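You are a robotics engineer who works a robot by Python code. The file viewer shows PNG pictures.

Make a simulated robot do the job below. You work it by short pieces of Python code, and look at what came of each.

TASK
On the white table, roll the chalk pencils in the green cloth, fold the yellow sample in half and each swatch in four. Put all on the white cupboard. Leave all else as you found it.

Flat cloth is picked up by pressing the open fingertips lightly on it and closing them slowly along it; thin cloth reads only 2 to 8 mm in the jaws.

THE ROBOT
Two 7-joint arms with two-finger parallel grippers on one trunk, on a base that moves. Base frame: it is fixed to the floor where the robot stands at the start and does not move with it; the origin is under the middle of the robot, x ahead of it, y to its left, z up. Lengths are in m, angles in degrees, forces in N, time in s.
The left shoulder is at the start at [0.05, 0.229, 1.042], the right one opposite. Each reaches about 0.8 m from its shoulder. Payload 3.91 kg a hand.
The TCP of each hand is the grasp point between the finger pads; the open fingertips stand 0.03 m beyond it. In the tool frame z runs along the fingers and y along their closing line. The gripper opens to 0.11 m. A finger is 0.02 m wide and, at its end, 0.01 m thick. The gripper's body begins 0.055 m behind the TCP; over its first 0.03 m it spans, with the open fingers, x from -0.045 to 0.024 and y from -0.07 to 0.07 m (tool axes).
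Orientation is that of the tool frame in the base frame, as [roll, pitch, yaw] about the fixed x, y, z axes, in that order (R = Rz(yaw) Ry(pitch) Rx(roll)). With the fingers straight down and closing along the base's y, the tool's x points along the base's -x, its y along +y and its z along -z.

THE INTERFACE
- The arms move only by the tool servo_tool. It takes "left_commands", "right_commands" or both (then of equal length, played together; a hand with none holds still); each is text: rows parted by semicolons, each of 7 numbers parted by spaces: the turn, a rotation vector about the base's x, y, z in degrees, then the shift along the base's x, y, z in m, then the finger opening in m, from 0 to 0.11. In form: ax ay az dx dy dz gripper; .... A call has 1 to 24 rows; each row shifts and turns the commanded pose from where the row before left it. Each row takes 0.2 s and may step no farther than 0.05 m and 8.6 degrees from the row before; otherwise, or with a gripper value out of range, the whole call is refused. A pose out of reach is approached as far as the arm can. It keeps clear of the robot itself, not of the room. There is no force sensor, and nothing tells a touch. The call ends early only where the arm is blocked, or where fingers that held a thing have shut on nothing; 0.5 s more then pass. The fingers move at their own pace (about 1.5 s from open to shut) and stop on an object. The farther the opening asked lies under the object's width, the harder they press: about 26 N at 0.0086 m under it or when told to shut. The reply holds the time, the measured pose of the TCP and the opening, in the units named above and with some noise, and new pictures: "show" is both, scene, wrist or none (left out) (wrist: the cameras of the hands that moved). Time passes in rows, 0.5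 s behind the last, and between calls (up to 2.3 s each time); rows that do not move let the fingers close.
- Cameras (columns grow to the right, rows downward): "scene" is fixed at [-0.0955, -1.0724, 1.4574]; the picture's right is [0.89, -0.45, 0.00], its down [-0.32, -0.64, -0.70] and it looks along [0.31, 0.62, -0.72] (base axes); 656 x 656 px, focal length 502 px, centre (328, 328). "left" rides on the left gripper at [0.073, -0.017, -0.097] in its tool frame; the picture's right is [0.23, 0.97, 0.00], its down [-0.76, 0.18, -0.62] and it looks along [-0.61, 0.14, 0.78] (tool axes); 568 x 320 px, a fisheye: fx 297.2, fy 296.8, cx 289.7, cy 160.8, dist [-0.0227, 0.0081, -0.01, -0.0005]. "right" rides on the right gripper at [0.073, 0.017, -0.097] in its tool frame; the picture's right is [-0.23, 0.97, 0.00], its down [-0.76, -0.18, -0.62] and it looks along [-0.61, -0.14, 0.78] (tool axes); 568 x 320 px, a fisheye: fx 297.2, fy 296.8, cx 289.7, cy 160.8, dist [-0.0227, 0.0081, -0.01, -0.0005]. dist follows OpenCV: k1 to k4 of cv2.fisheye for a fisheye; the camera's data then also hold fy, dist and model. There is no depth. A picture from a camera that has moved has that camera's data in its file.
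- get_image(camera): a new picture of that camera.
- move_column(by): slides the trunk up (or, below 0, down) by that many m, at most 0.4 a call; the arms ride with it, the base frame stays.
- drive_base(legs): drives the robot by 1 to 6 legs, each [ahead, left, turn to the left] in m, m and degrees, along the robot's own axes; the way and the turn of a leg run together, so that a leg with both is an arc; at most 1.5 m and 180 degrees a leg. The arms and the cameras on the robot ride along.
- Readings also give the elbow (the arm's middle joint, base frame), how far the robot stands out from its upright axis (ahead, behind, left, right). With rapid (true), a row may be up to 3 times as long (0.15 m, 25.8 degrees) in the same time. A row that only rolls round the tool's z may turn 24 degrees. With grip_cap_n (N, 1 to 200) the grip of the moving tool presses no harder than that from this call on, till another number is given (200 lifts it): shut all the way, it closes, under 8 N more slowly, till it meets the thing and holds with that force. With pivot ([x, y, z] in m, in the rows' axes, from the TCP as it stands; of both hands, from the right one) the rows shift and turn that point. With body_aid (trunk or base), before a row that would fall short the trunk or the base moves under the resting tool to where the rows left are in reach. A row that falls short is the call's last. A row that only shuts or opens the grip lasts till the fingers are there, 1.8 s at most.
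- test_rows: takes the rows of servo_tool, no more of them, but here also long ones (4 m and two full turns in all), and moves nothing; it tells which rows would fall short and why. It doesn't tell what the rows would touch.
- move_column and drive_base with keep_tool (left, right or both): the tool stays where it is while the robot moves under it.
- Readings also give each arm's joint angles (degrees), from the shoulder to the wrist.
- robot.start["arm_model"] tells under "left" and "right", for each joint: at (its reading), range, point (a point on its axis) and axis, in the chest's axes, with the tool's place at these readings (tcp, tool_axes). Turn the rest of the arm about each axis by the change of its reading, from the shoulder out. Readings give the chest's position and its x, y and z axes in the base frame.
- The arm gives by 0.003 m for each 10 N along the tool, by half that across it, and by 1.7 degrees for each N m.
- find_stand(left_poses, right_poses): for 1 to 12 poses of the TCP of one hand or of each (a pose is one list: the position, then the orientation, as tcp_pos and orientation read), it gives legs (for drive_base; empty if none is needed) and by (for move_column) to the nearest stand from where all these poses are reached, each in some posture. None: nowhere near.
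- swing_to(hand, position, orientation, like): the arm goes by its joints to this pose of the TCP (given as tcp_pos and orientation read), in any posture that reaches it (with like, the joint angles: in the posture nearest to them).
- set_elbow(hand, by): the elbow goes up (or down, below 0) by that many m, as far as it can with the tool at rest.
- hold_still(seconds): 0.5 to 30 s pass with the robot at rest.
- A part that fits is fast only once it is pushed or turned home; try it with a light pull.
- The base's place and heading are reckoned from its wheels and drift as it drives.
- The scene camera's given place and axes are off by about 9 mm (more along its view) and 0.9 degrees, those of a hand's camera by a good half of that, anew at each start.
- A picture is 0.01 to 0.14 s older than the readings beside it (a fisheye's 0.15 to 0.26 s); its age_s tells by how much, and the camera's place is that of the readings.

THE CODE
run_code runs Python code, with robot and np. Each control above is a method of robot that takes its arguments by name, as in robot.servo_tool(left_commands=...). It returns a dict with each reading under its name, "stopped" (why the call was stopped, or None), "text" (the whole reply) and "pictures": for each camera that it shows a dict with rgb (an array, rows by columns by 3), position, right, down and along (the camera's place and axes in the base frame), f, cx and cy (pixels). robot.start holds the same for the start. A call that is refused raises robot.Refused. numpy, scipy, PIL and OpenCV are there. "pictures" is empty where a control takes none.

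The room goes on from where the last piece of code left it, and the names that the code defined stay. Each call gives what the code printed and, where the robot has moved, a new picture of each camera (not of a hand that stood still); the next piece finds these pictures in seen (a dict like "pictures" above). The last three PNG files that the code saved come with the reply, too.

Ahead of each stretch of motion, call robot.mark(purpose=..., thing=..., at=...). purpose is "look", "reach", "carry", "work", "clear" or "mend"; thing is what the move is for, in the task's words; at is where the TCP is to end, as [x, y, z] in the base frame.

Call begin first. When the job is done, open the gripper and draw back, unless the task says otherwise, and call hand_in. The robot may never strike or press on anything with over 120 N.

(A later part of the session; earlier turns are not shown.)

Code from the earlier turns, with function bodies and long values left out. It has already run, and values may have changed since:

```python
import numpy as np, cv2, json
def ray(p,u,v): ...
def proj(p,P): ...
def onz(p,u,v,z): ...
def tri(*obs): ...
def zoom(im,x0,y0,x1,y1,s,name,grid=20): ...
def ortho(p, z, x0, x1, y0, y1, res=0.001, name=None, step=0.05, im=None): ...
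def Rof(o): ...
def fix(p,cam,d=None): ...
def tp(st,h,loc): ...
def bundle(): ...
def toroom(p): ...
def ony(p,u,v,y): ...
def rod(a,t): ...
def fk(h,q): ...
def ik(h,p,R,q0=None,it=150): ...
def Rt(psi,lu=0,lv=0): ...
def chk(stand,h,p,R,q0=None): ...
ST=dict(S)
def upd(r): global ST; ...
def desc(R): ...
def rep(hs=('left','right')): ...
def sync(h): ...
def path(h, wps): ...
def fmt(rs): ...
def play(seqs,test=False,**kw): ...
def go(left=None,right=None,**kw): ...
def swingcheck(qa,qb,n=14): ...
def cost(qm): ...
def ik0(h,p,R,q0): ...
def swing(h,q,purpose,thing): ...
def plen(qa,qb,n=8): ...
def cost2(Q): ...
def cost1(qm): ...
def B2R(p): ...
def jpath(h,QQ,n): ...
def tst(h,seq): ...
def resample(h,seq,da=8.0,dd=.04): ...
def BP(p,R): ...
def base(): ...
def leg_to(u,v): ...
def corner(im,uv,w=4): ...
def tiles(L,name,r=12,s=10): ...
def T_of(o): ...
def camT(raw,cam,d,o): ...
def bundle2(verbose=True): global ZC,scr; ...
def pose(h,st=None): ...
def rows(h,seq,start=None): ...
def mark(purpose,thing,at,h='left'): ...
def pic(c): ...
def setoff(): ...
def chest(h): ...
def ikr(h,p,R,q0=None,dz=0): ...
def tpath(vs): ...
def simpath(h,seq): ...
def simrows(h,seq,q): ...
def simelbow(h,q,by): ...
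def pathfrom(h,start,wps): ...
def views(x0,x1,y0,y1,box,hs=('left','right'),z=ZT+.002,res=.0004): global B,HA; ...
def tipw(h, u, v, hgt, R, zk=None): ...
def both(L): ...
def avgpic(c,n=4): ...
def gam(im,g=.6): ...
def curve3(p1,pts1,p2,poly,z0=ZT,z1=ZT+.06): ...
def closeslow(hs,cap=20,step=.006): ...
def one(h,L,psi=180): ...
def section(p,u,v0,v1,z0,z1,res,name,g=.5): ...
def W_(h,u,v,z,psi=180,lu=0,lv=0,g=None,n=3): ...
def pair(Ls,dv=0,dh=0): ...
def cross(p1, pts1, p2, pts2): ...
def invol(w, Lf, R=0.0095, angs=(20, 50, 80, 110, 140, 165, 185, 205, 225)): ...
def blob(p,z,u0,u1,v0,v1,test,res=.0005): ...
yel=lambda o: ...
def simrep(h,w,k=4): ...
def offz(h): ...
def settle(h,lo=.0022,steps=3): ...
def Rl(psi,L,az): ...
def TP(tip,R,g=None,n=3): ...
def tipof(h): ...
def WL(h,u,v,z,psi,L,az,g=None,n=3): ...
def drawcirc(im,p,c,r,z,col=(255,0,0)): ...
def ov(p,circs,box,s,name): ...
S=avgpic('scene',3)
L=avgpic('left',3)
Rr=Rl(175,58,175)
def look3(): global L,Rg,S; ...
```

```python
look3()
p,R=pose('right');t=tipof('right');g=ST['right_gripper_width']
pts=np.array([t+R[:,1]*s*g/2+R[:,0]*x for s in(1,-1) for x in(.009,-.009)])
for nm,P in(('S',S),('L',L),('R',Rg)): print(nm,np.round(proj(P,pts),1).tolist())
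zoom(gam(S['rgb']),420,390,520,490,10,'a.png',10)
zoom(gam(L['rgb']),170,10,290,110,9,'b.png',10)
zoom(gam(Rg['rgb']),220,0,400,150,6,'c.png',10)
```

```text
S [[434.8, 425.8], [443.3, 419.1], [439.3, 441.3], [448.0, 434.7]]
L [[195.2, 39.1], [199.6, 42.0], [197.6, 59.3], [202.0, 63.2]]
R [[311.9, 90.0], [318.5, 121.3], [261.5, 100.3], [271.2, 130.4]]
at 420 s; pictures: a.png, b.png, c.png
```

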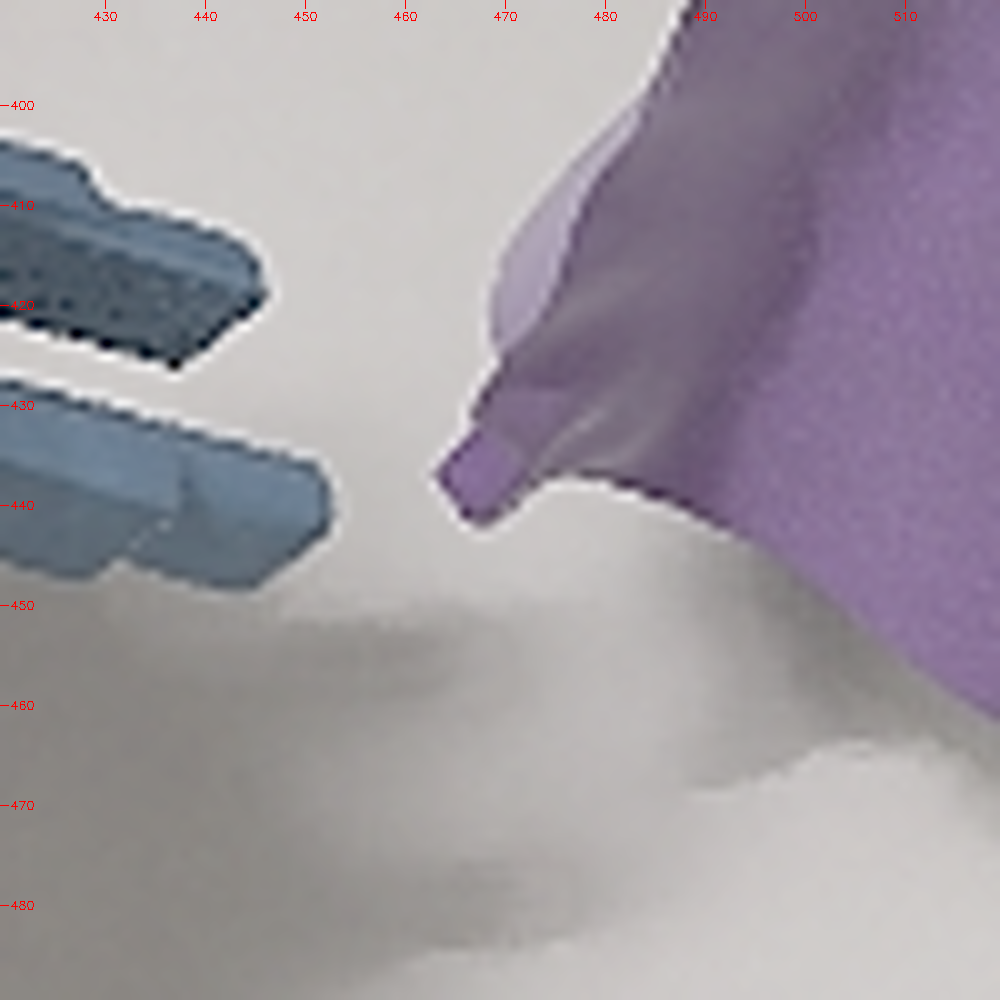

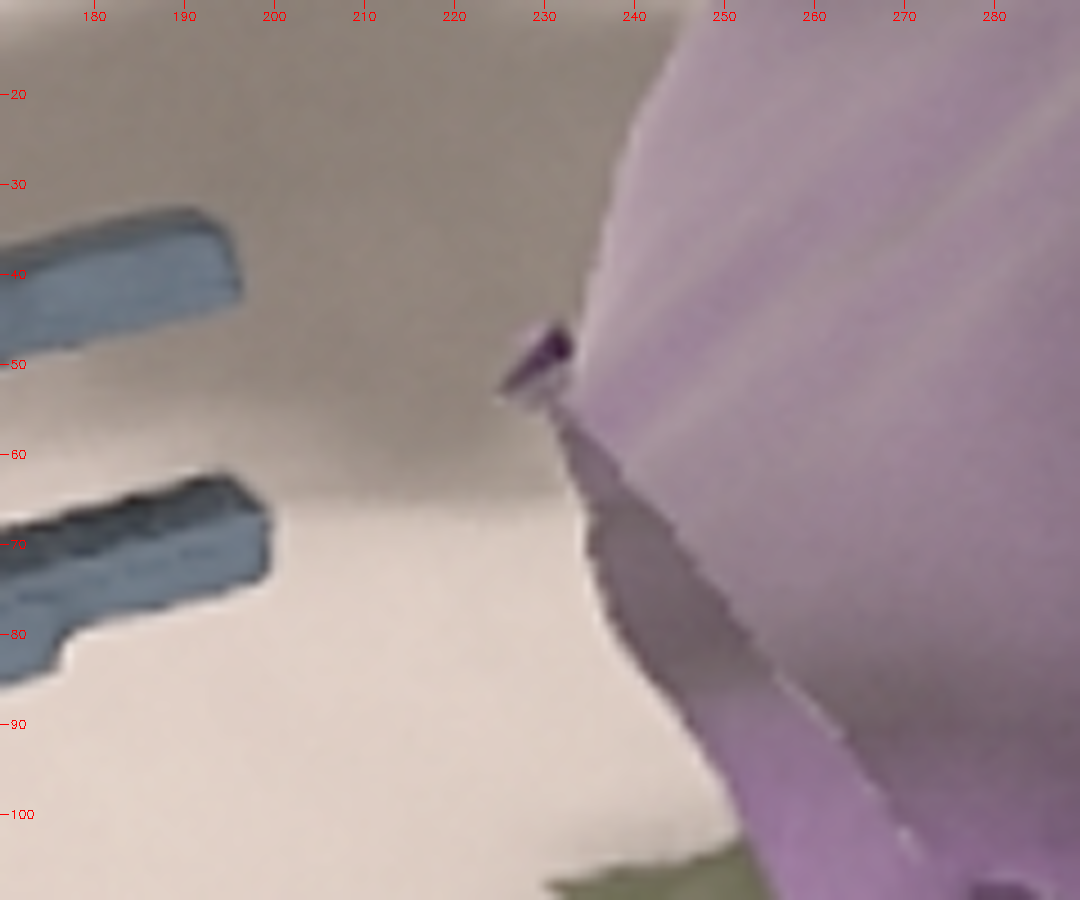

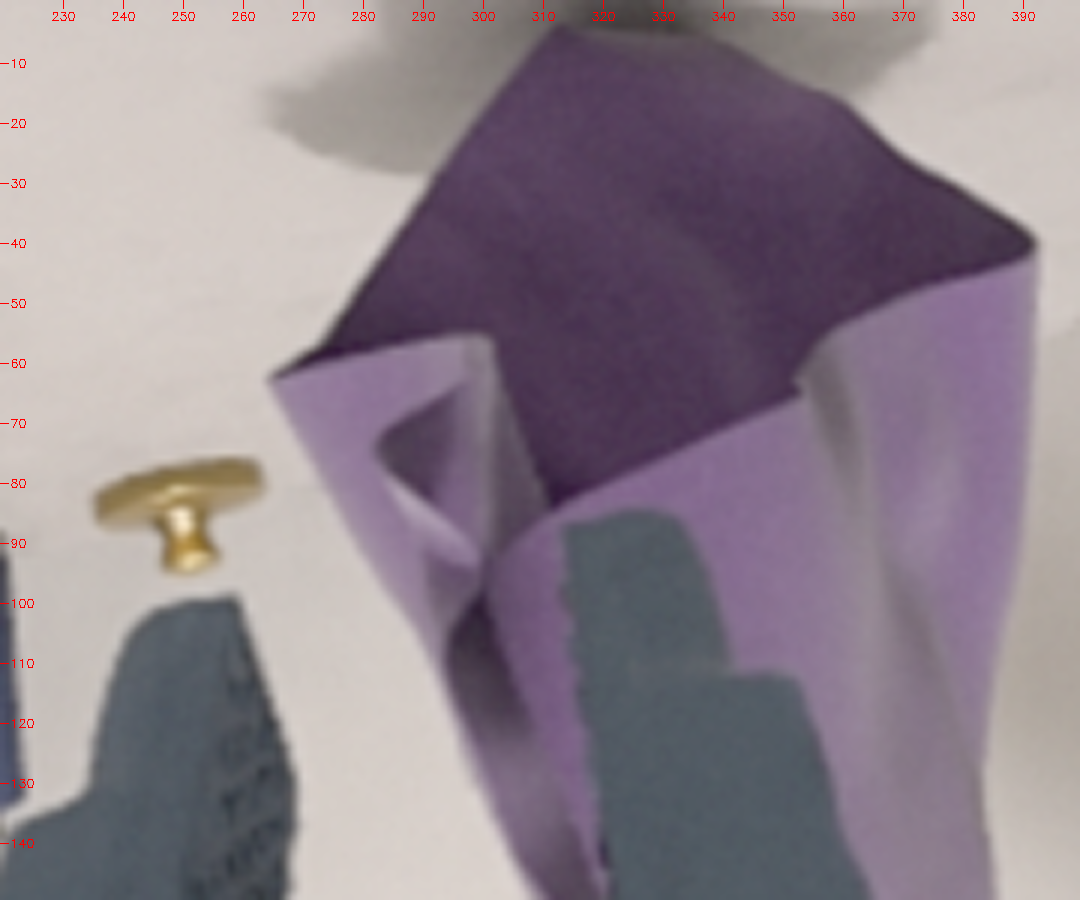

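```python
def t3(s,l,r): return tri((S,s[0]-2.5,s[1]),(L,l[0]+2.7,l[1]-2.5),(Rg,*r))
c1=t3((467.5,441.5),(226,52),(283,75));c2=t3((463.5,437),(231,47),(298,63));c3=t3((470,426),(232,56),(299,97))
print(c1,c2,c3,sep='\n')
c=(c1[0]+c2[0]+c3[0])/3;print(c)
tip=c+np.array([.016,-.002,-.004])
print(tip)
mark('reach','purple swatch',TP(tip,Rr)[0],'right')
r=go(right=[TP(tip-Rr[:,2]*.022,Rr,.021,2),TP(tip,Rr,None,3)])
look3()
zoom(gam(S['rgb']),420,390,520,490,10,'a.png',10)
zoom(gam(L['rgb']),170,10,290,110,9,'b.png',10)
zoom(gam(Rg['rgb']),220,20,400,170,6,'c.png',10)
```

```text
(array([ 0.4296, -0.7313,  0.8496]), [0.003202213178542074, 0.0031191591524202204, 0.002446500520761352])
(array([ 0.4321, -0.7229,  0.8442]), [0.0009749173476781002, 0.0049247046031572475, 0.004222227797742595])
(array([ 0.4369, -0.7255,  0.8675]), [0.005006221364340142, 0.006953372157684027, 0.0048361543164837225])
[ 0.4329 -0.7266  0.8537]
[ 0.4489 -0.7286  0.8497]
at 422 s; pictures: scene, right, a.png, b.png, c.png
```

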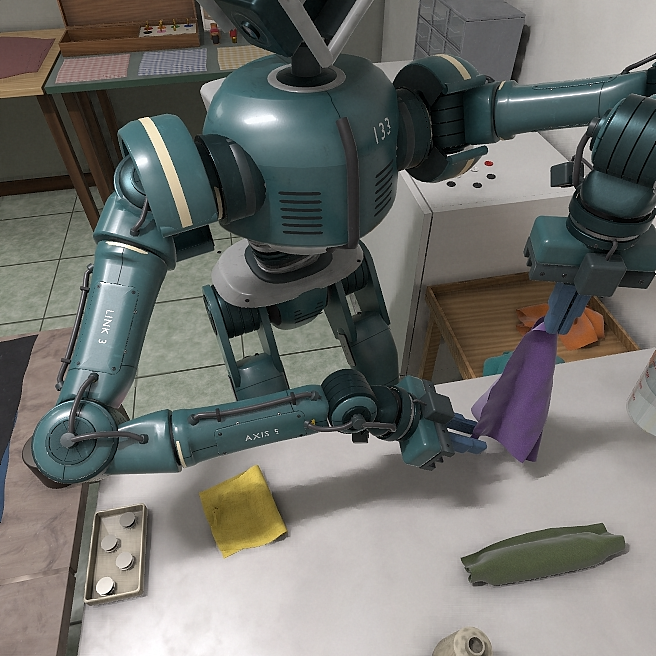

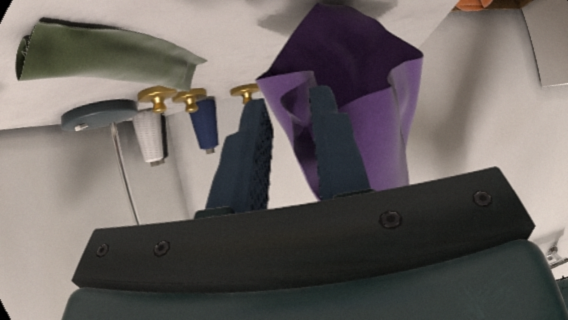

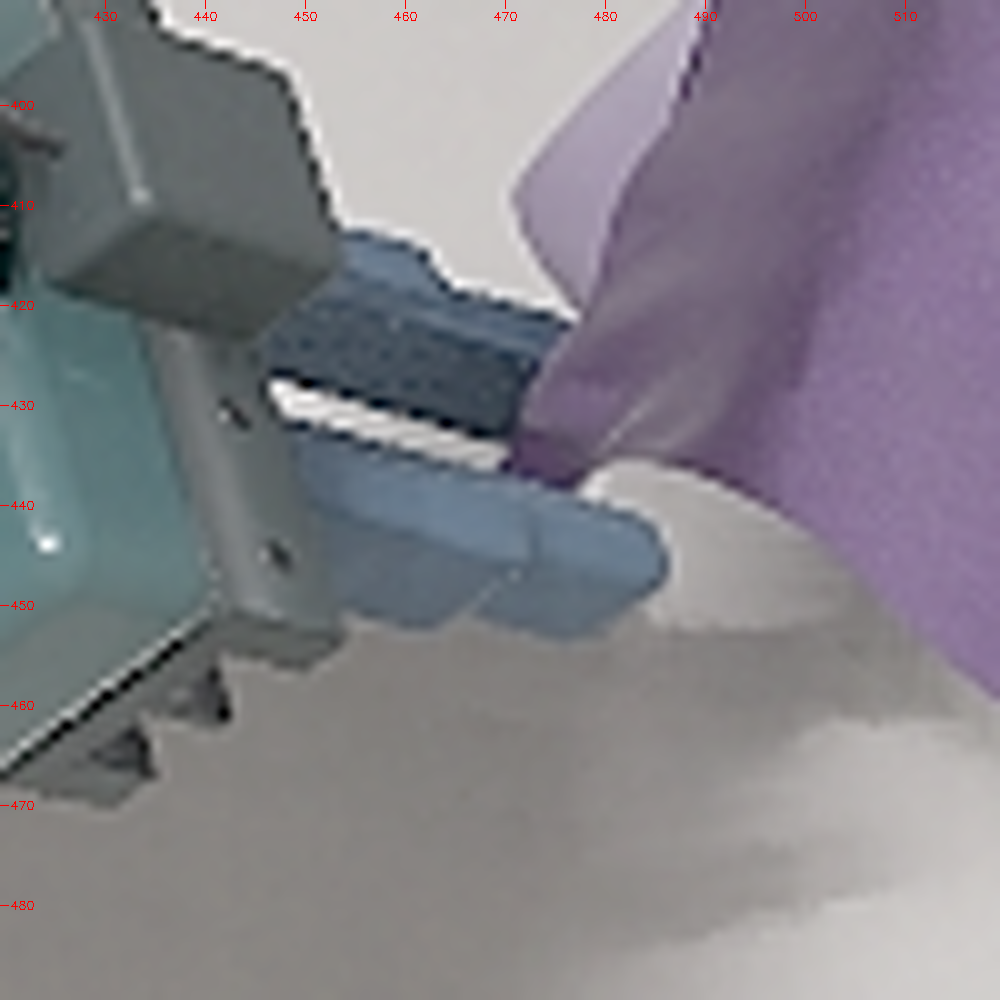

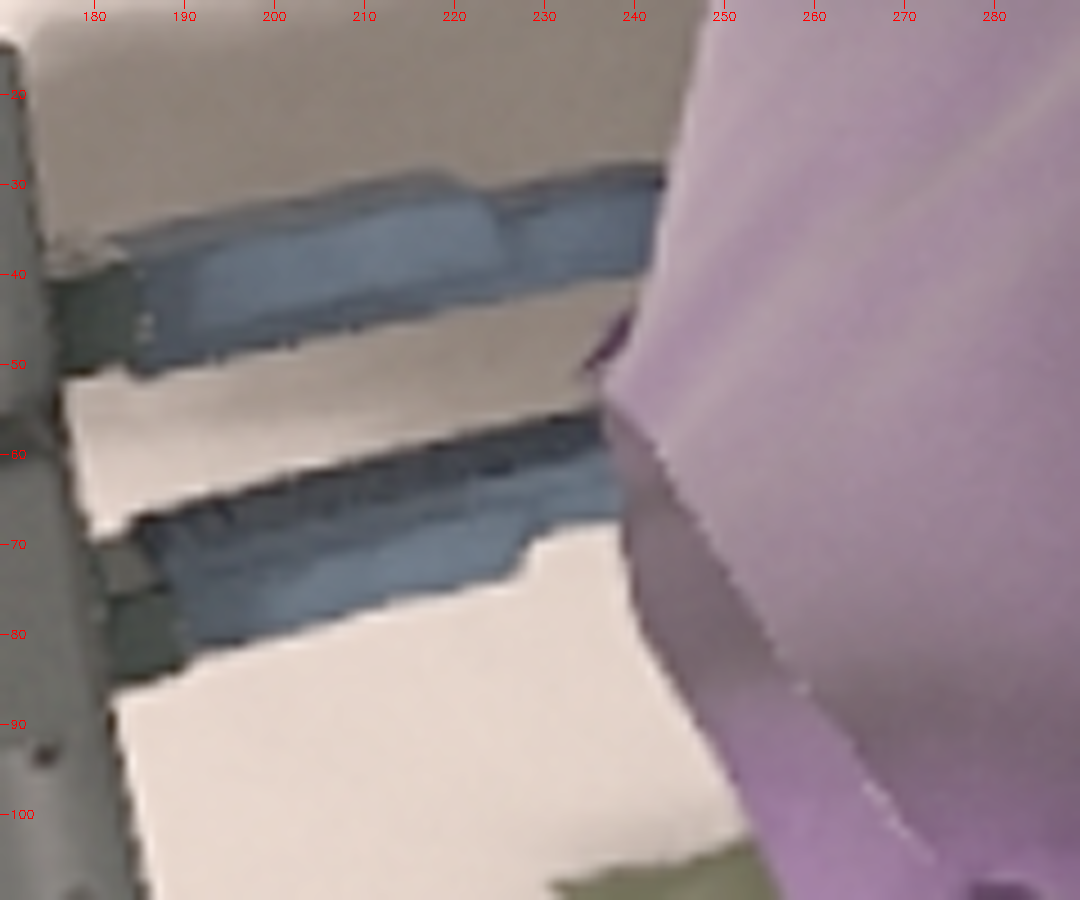

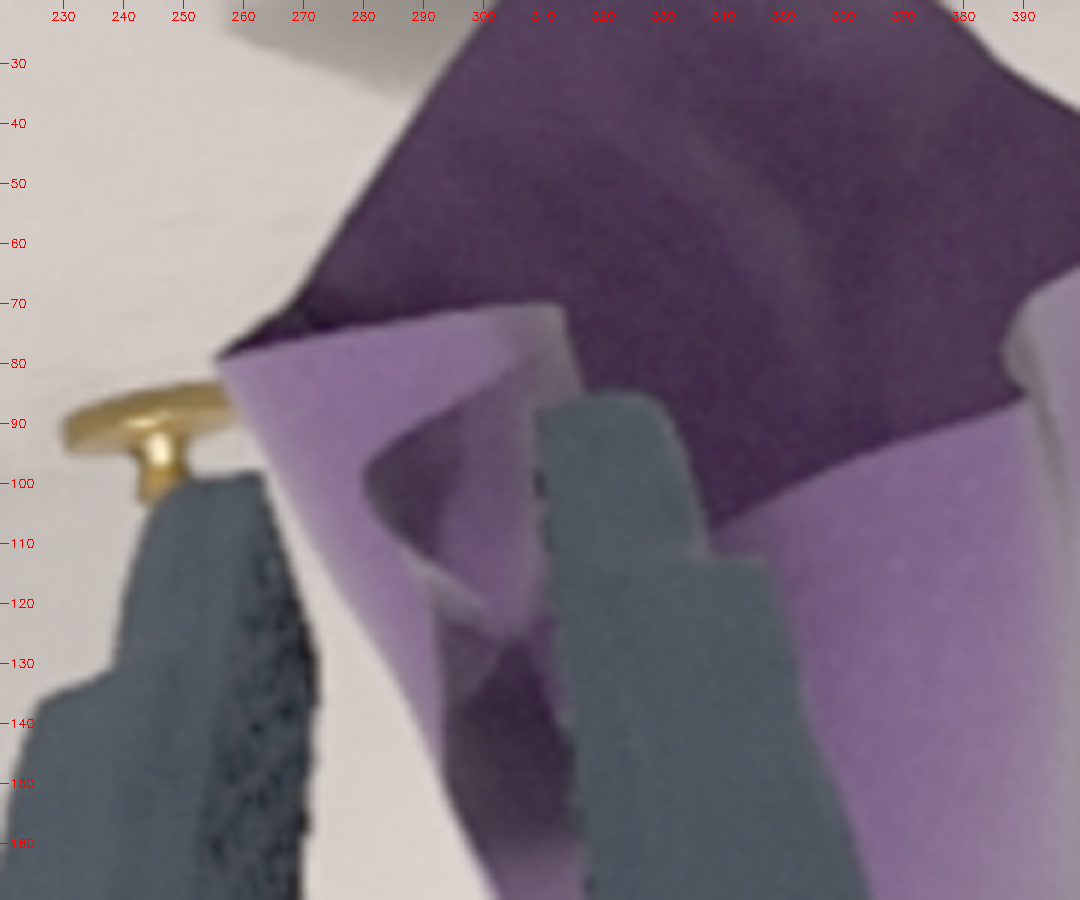

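```python
tip2=tip+np.array([.007,.001,-.005])
r=go(right=[TP(tip2,Rr,None,2),TP(tip2+np.array([0,.002,0]),Rr,.013,2)])
r=closeslow(['right'],cap=20);rep(['right'])
look3()
zoom(gam(S['rgb']),420,390,520,490,10,'a.png',10)
zoom(gam(Rg['rgb']),220,20,400,170,6,'c.png',10)
```

```text
right [ 0.4303 -0.7236  0.862 ] [175.  -57.5   8.1] w 0.0015 q [56.0, 36.6, -83.6, 115.6, 43.0, -32.7, 19.5] elbow [-0.02 -0.73  0.98] off cmd [-0.2 -0.2  1.4]
at 424 s; pictures: scene, right, a.png, c.png
```

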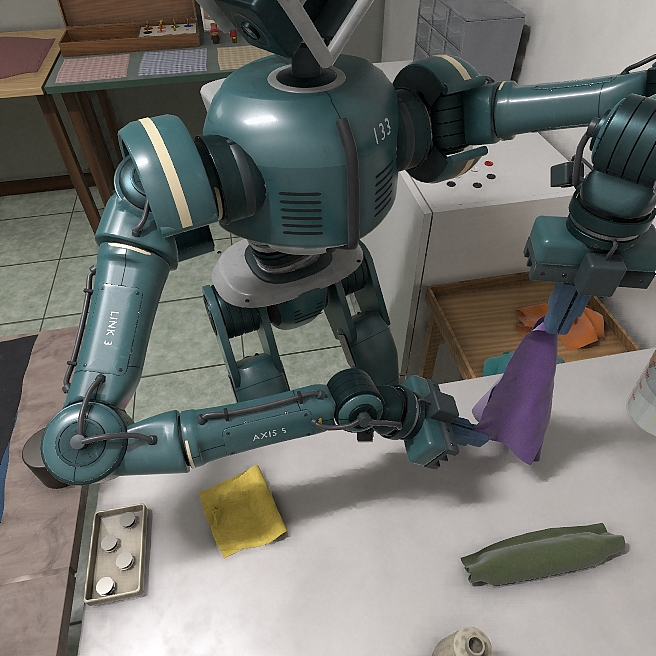

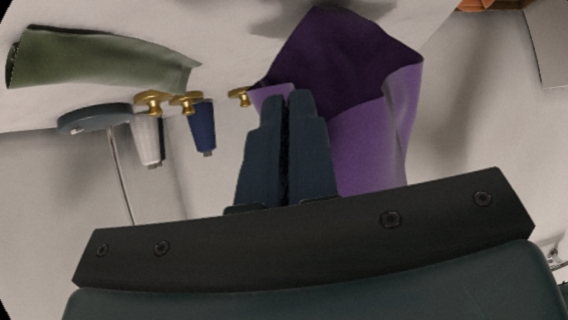

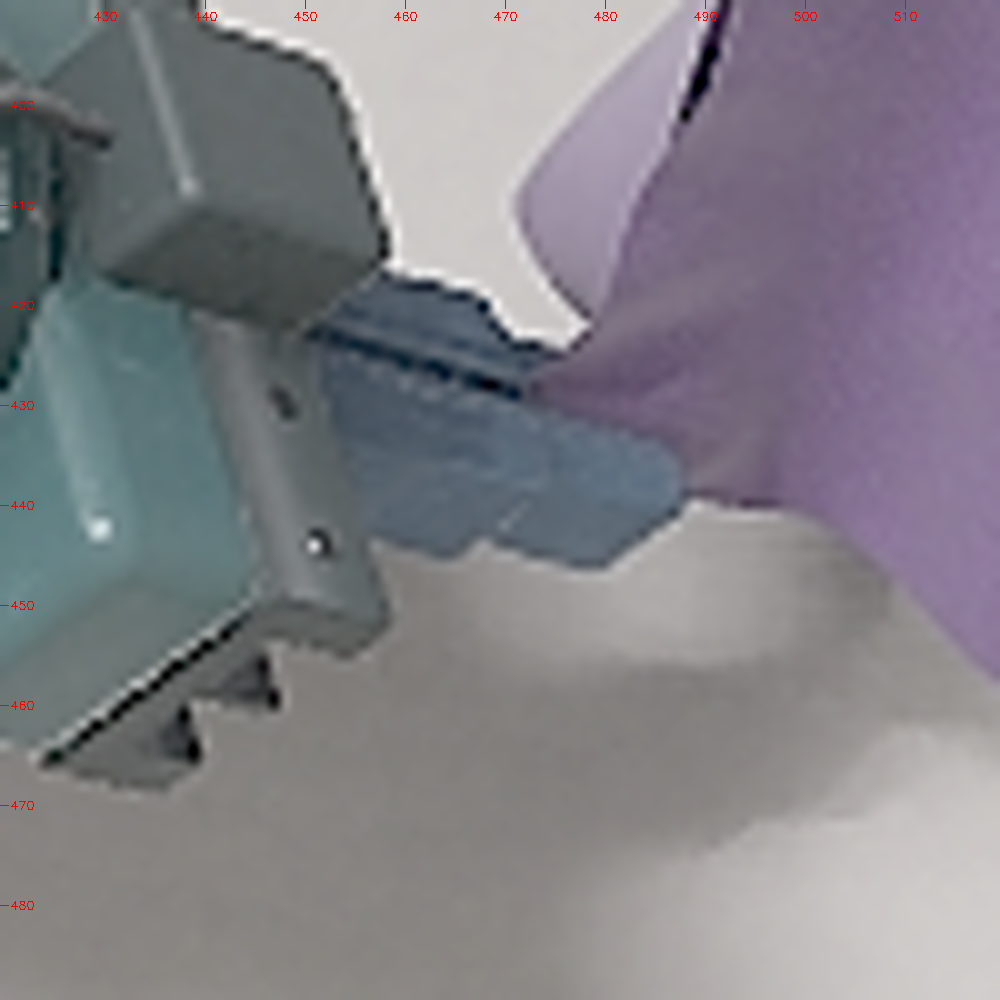

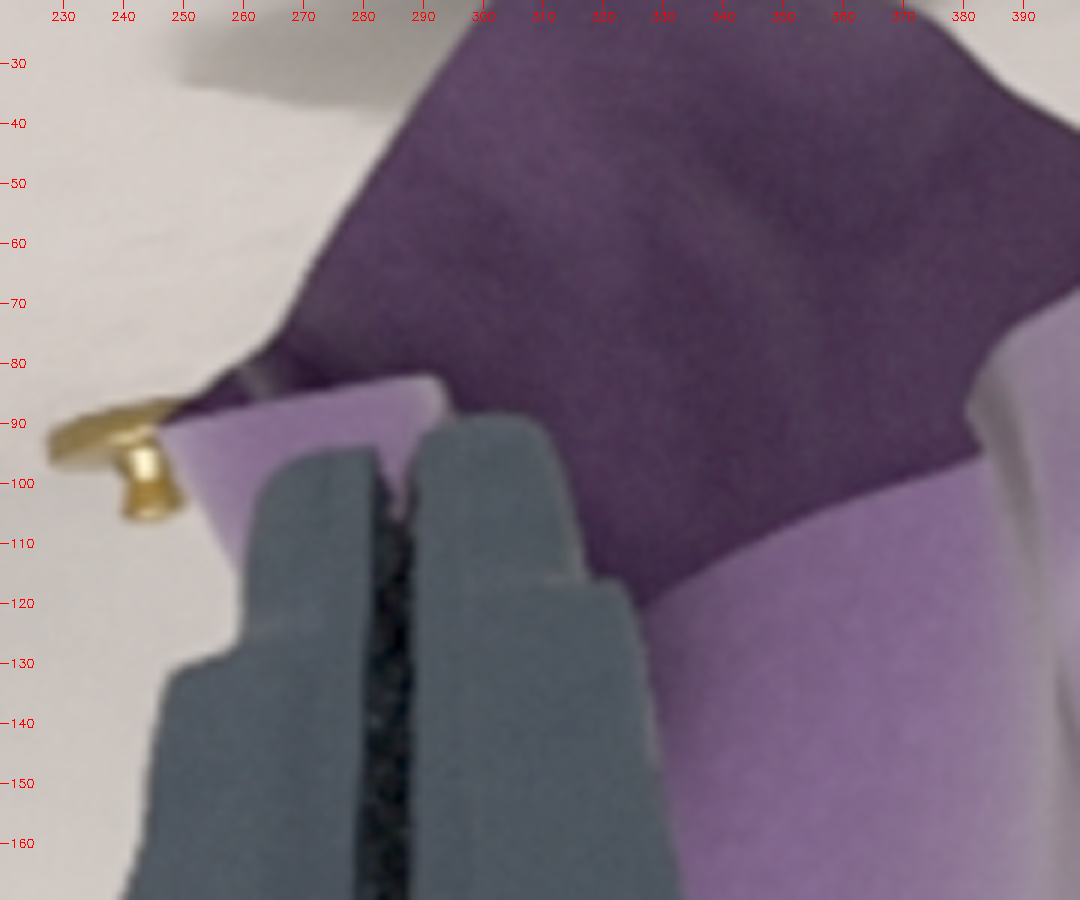

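```python
wr=[TP((.392,-.716,.888),Rl(177,42,177),None,4),TP((.335,-.70,.955),Rl(179,20,179),None,4),TP((.305,-.685,1.035),Rt(180),None,4)]
wl=[TP((.505,-.712,1.052),Rt(78),None,4),TP((.51,-.70,1.043),Rt(84),None,4),TP((.512,-.685,1.038),Rt(90),None,4)]
a=path('left',wl);b=path('right',wr)
print([round(float(np.linalg.norm((x[0]+x[1][:,2]*.03)-(y[0]+y[1][:,2]*.03))),3) for x,y in zip(a,b)])
simrep('right',wr,4)
mark('work','purple swatch',wr[-1][0],'right')
r=go(left=wl,right=wr);rep()
look3()
zoom(gam(S['rgb']),300,260,620,500,4,'a.png',20)
```

```text
[0.214, 0.208, 0.203, 0.199, 0.197, 0.196, 0.195, 0.196, 0.196, 0.198, 0.203, 0.207]
right [ 59.  37. -85. 117.  47. -36.  19.] 0.0 [-0.03 -0.73  0.99]
right [ 76.  43. -85. 127.  70. -57.  16.] 0.0 [-0.05 -0.74  1.07]
right [ 94.  37. -81. 125.  95. -83.  17.] 0.0 [-0.02 -0.76  1.15]
right [ 104.   29.  -79.  117.  110. -100.   18.] 0.0 [ 0.02 -0.76  1.2 ]
left [ 0.5125 -0.6852  1.0704] [90.3  0.2 -0.1] w 0.0015 q [111.7, 39.2, -90.0, 109.4, -69.3, 97.1, -125.6] elbow [ 0.75 -0.51  1.22] off cmd [ 0.5 -0.2  2.4]
right [ 0.304  -0.6851  1.066 ] [179.9   0.2   0.3] w 0.0015 q [104.2, 29.1, -78.4, 117.2, 109.6, -100.7, 18.6] elbow [ 0.03 -0.77  1.19] off cmd [-1.  -0.1  1. ]
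at 428 s; pictures: scene, right, left, a.png
```

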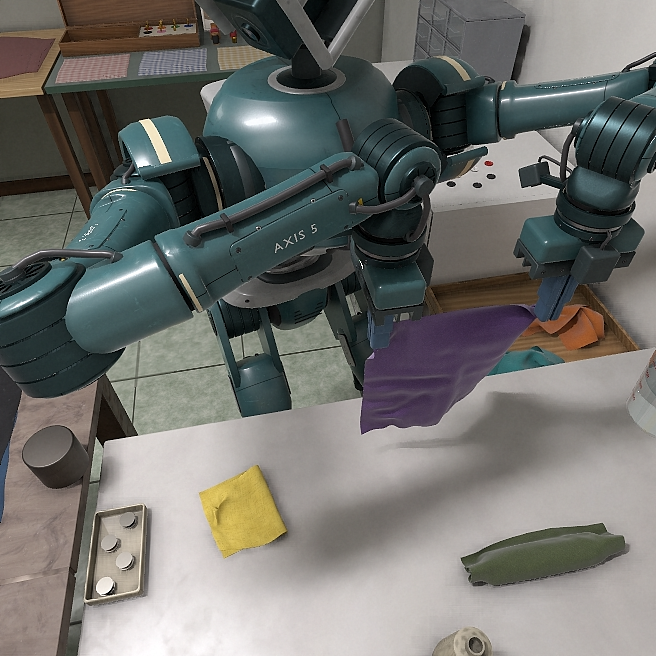

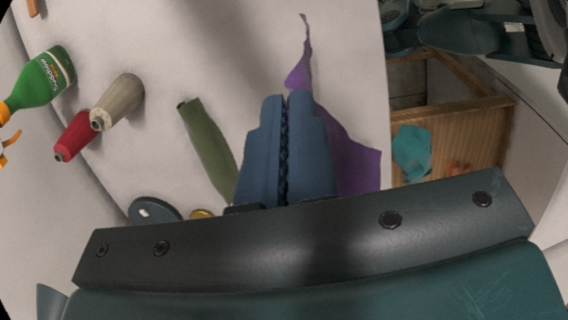

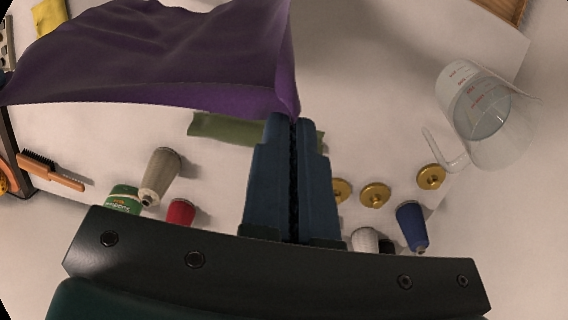

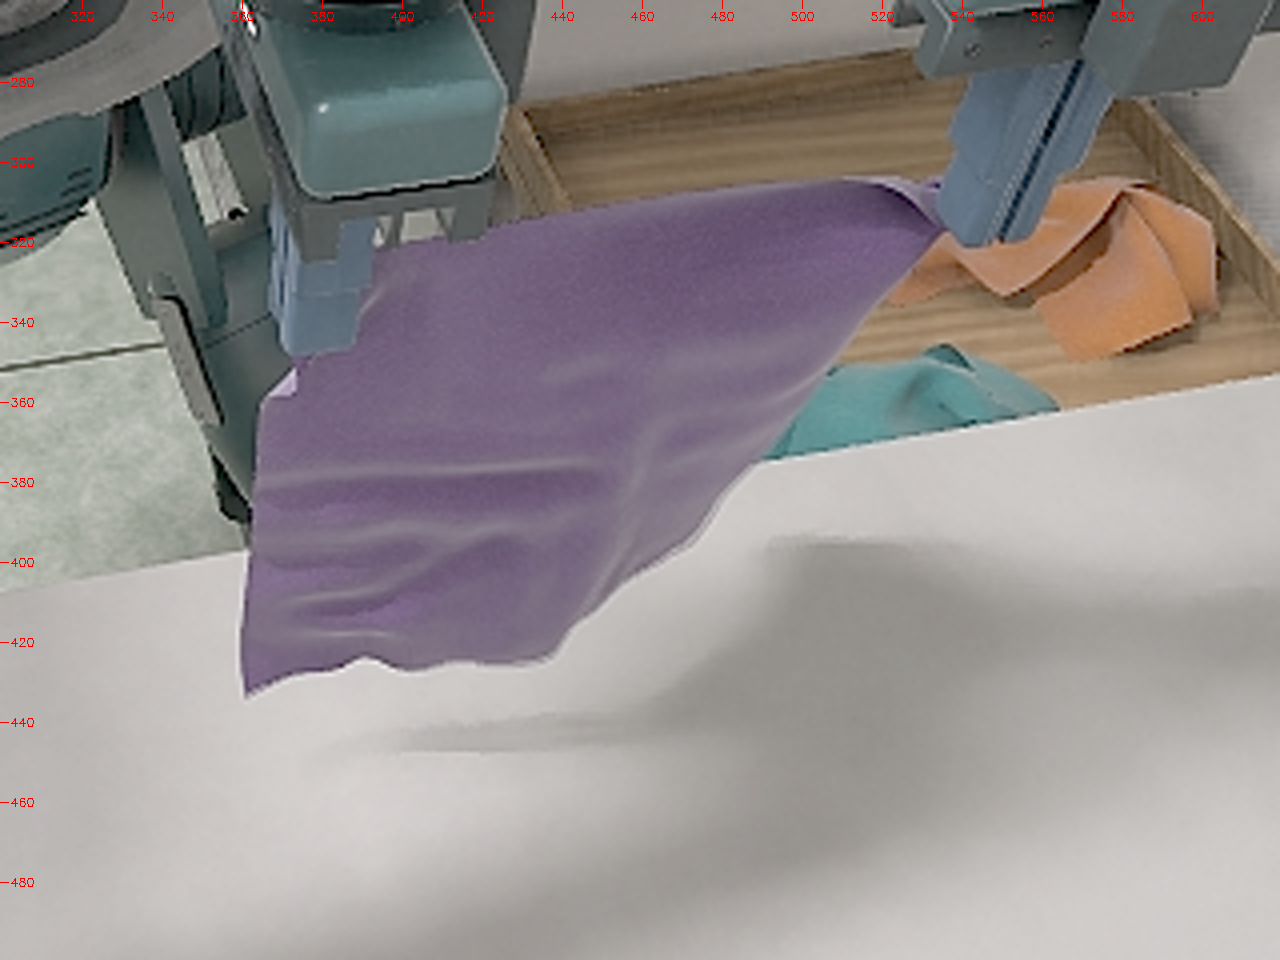

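```python
zoom(gam(Rg['rgb']),240,0,440,220,5,'a.png',20)
zoom(gam(L['rgb']),0,0,400,160,3,'b.png',20)
print(tri((S,361,433),(Rg,302,14)))
cross(Rg,[(381,151),(345,133),(310,45)],S,[(361,433),(390,424),(437,424),(455,405),(475,393),(490,372),(535,317)])
```

```text
(array([ 0.2997, -0.6719,  0.8177]), [0.0009824181797881929, 0.0009824181797880697])
(381, 151) [ 0.5389 -0.5916  0.795 ] 0.0002
(345, 133) [ 0.4721 -0.6474  0.8236] 0.0
(310, 45) [ 0.3379 -0.6708  0.8254] 0.0003
at 428 s; pictures: a.png, b.png
```

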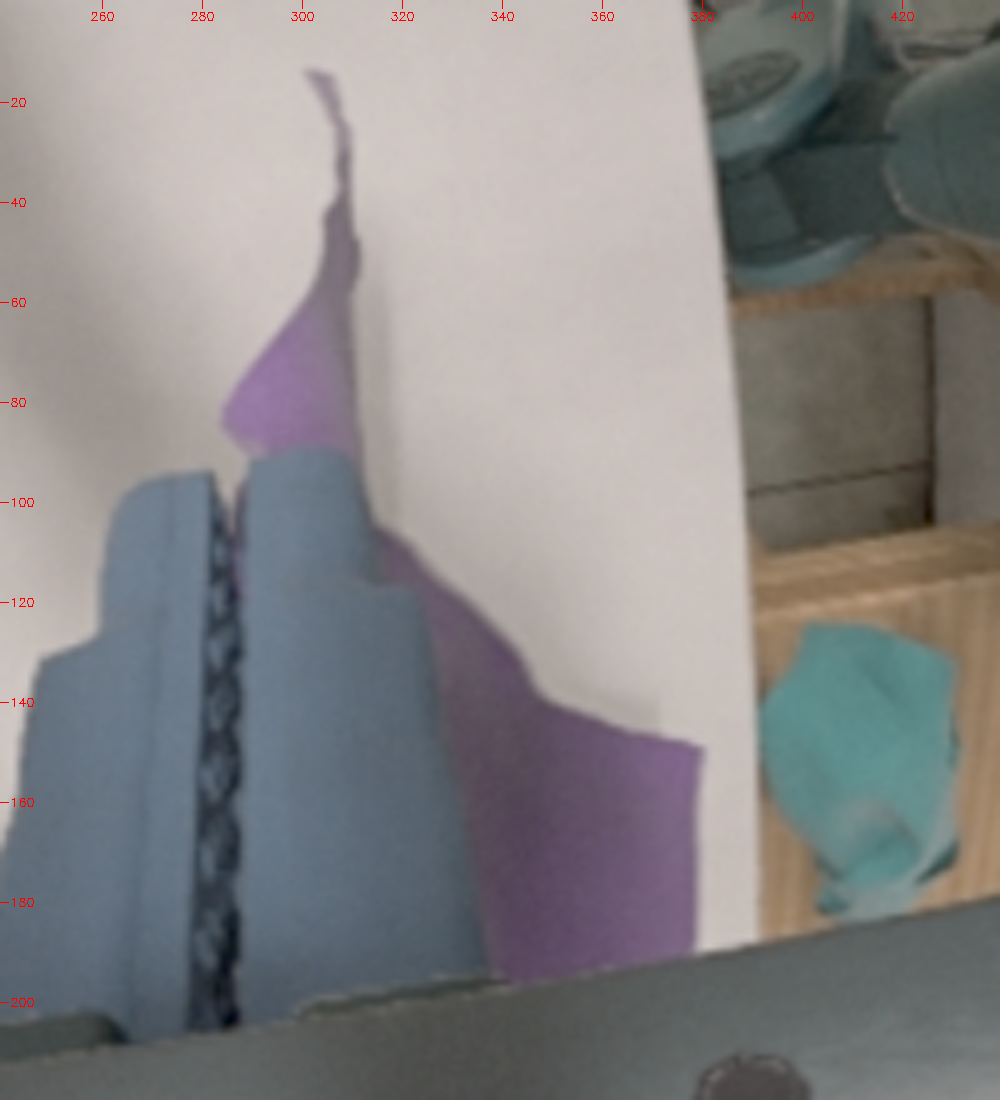

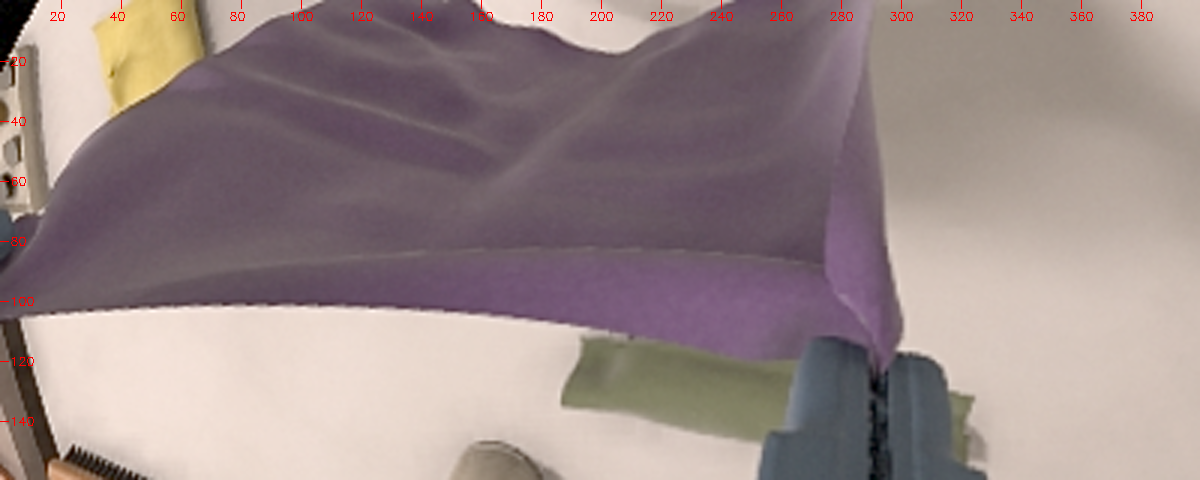

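```python
LAY=[(-.635,.24,0,4),(-.640,.203,-3,2),(-.685,.163,-10,3),(-.745,.10,-18,4),(-.787,.045,-24,3),(-.803,.016,-26,2)]
wl=[W_('left',.514,v,z,80,0,lv,None,n) for v,z,lv,n in LAY]
wr=[W_('right',.304,v,z+.003,180,0,lv,None,n) for v,z,lv,n in LAY]
go(left=wl,right=wr,test=True)
mark('work','purple swatch',wl[-1][0])
r=go(left=wl,right=wr);rep()
views(0.2,0.65,-0.88,-0.52,(300,340,580,580),res=.0005)
```

```text
every row is in reach
left [ 0.5149 -0.8162  0.8076] [ 80.2   0.3 -26.2] w 0.0015 q [78.0, 2.2, -98.8, 36.1, -81.7, 99.8, -172.7] elbow [ 0.59 -0.63  1.06] off cmd [ 0.9 -0.   2.4]
right [ 0.3034 -0.8162  0.8053] [-179.6    0.1  -25.8] w 0.0015 q [74.0, 24.4, -91.6, 71.3, 102.0, -89.1, -27.5] elbow [ 0.05 -0.77  1.04] off cmd [-0.6 -0.   0.9]
at 432 s; pictures: scene, right, left, a.png, b.png, c.png
```

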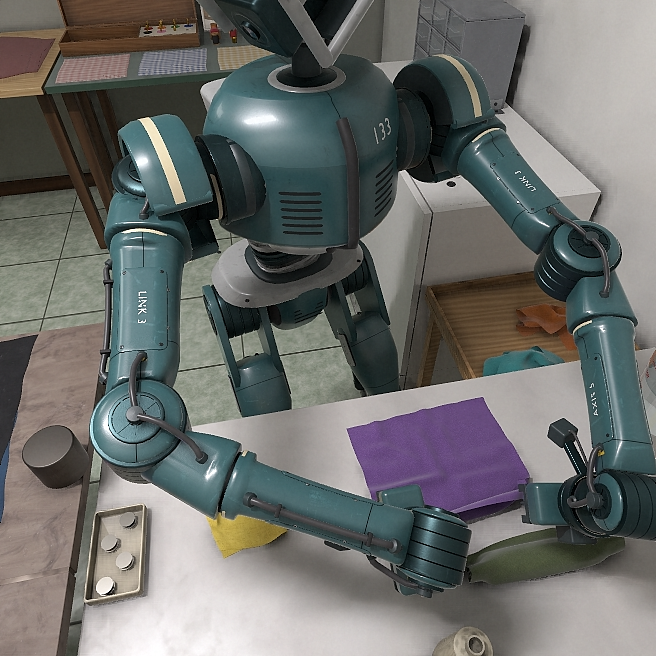

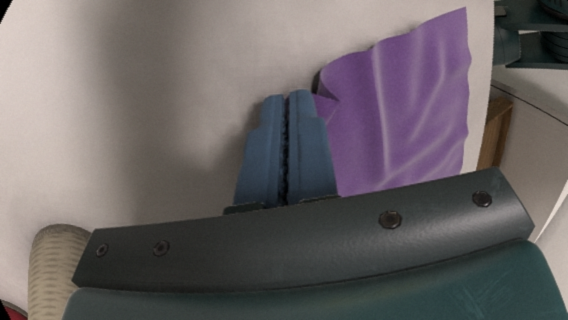

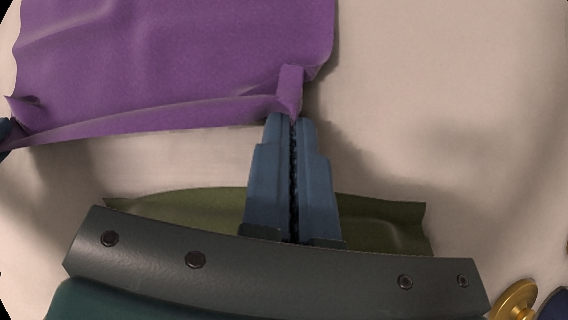

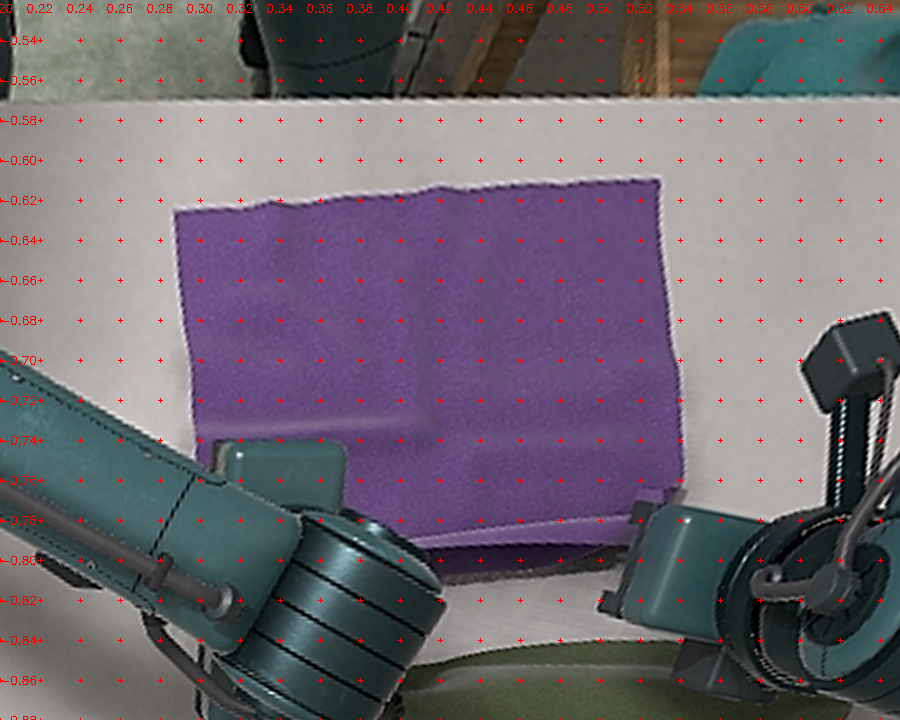

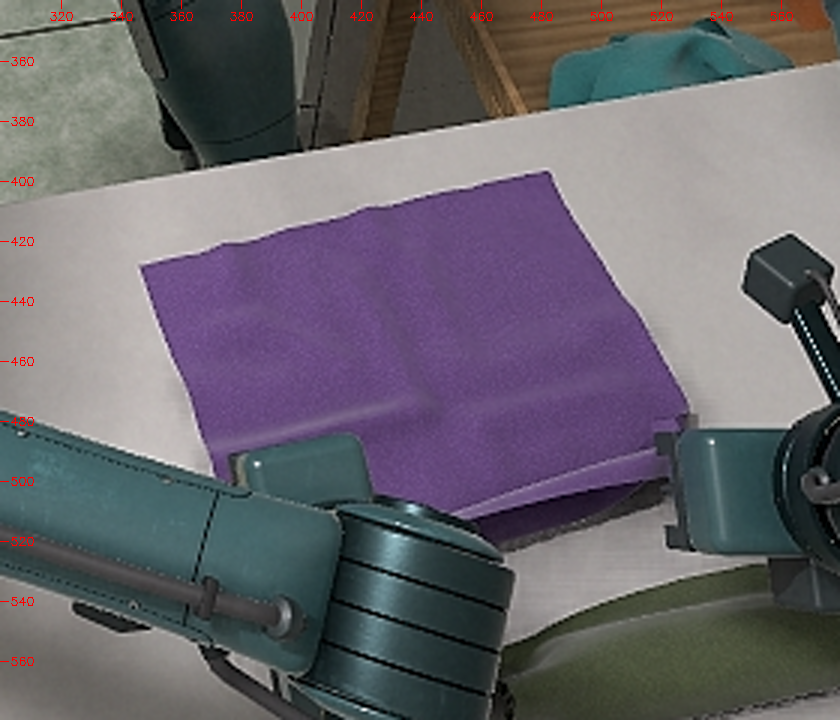

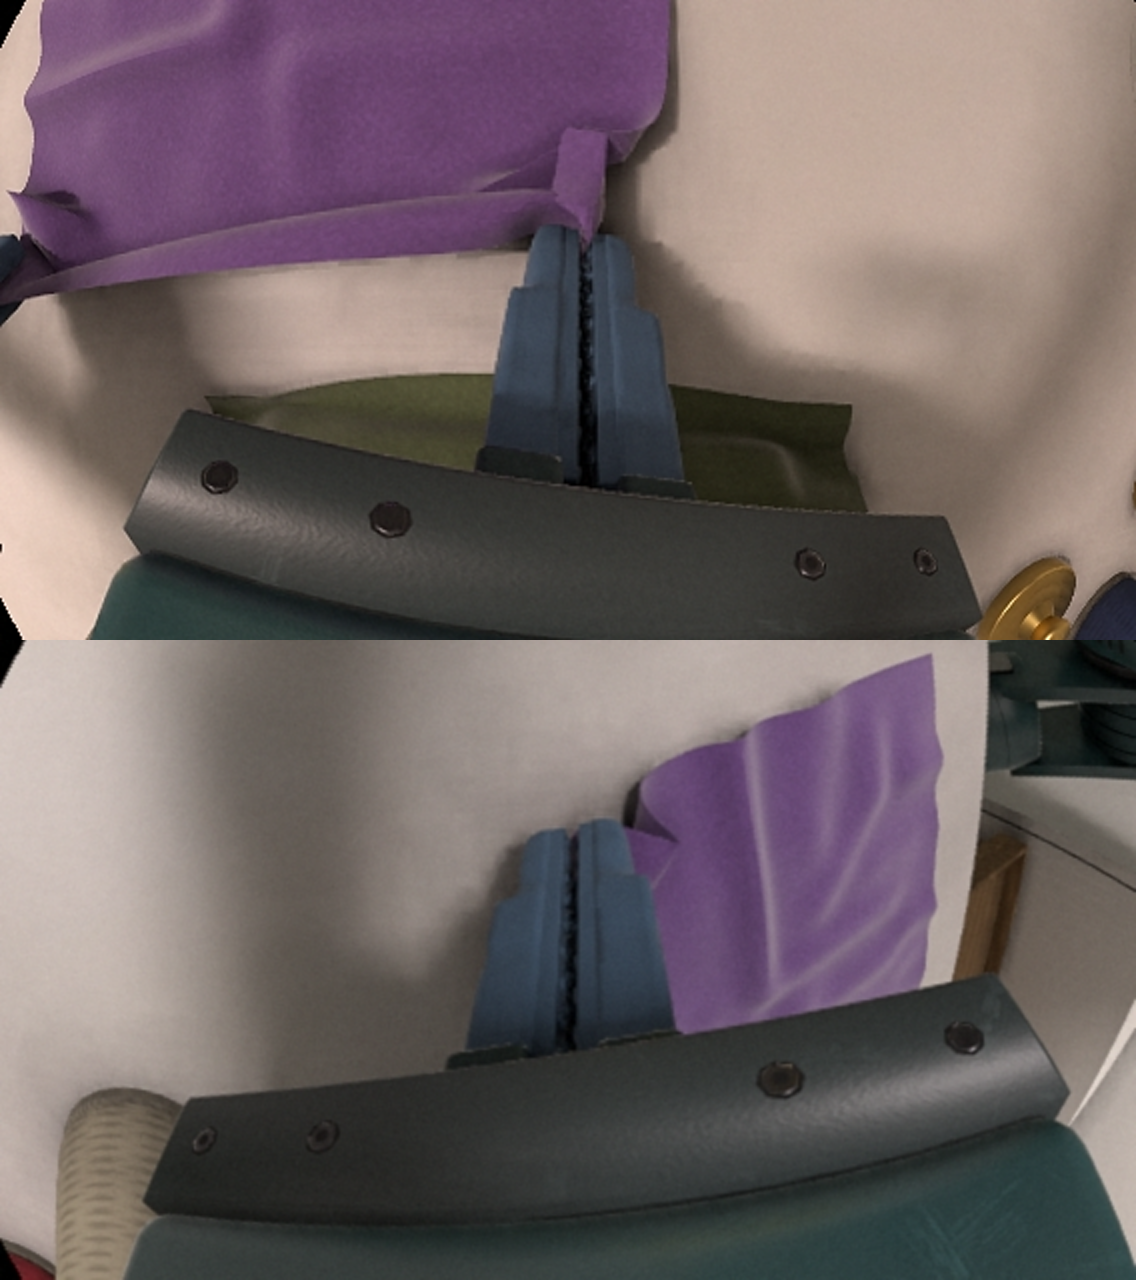

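```python
LAY=[(-.775,.09,-20,3),(-.68,.205,-13,4),(-.572,.25,-12,4),(-.556,.195,-12,3),(-.62,.125,-15,4),(-.72,.055,-21,5),(-.785,.024,-25,3),(-.802,.016,-26,2)]
wl=[W_('left',.524,v,z,90,0,lv,None,n) for v,z,lv,n in LAY]
wr=[W_('right',.303,v,z+.003,180,0,lv,None,n) for v,z,lv,n in LAY]
simrep('left',wl,4);simrep('right',wr,4)
go(left=wl,right=wr,test=True)
```

```text
left [  80.    7.  -98.   46.  -82.   98. -165.] 0.0 [ 0.61 -0.61  1.07]
left [  92.   28.  -93.   87.  -77.  101. -138.] 0.0 [ 0.71 -0.56  1.13]
left [ 101.   44.  -86.  117.  -66.  104. -121.] 0.0 [ 0.76 -0.49  1.17]
left [ 101.   52.  -86.  131.  -66.  100. -115.] 0.0 [ 0.78 -0.45  1.16]
left [  91.   46.  -93.  122.  -78.   95. -121.] 0.0 [ 0.77 -0.48  1.13]
left [  85.   34.  -97.   98.  -82.   94. -133.] 0.0 [ 0.73 -0.53  1.1 ]
left [  80.   15.  -98.   61.  -82.   97. -151.] 0.0 [ 0.65 -0.59  1.07]
left [  78.    3.  -99.   37.  -82.   99. -164.] 0.0 [ 0.59 -0.62  1.06]
right [ 75.  26. -91.  76. 101. -89. -24.] 0.0 [ 0.04 -0.76  1.05]
right [ 87.  33. -87. 103. 105. -93.  -1.] 0.0 [ 0.   -0.77  1.11]
right [ 98.  29. -80. 124. 115. -93.  25.] 0.0 [ 0.02 -0.77  1.17]
right [ 98.  23. -81. 132. 113. -87.  37.] 0.0 [ 0.05 -0.77  1.17]
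right [ 89.  29. -91. 128. 101. -83.  26.] 0.0 [ 0.03 -0.77  1.12]
right [ 82.  32. -95. 111.  99. -82.   4.] 0.0 [ 0.   -0.76  1.08]
right [ 77.  28. -95.  85. 103. -85. -18.] 0.0 [ 0.03 -0.76  1.06]
right [ 76.  24. -95.  71. 104. -87. -27.] 0.0 [ 0.05 -0.76  1.05]
every row is in reach
at 432 s; pictures: scene
```

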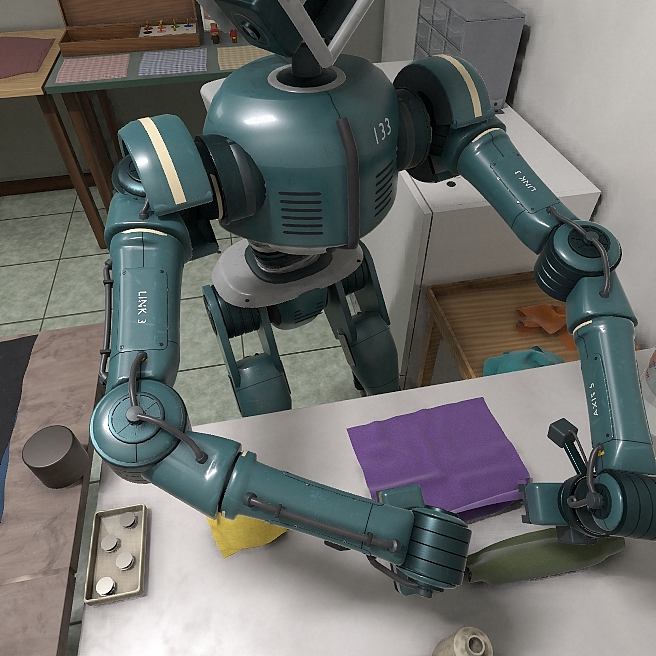

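```python
mark('mend','purple swatch',wl[-1][0])
r=go(left=wl,right=wr);rep()
views(0.2,0.65,-0.88,-0.52,(300,340,580,580),res=.0005)
```

```text
left [ 0.5243 -0.8159  0.8083] [ 90.5   0.7 -26. ] w 0.0015 q [77.6, 3.6, -97.2, 36.7, -83.1, 100.2, -163.2] elbow [ 0.6  -0.63  1.05] off cmd [ 0.3 -0.8  3.1]
right [ 0.3042 -0.8152  0.8061] [179.9   0.1 -25.7] w 0.0015 q [75.8, 24.3, -94.5, 71.6, 104.1, -87.5, -27.0] elbow [ 0.05 -0.78  1.05] off cmd [ 1.2 -0.   1.7]
at 439 s; pictures: scene, left, a.png, b.png, c.png
```

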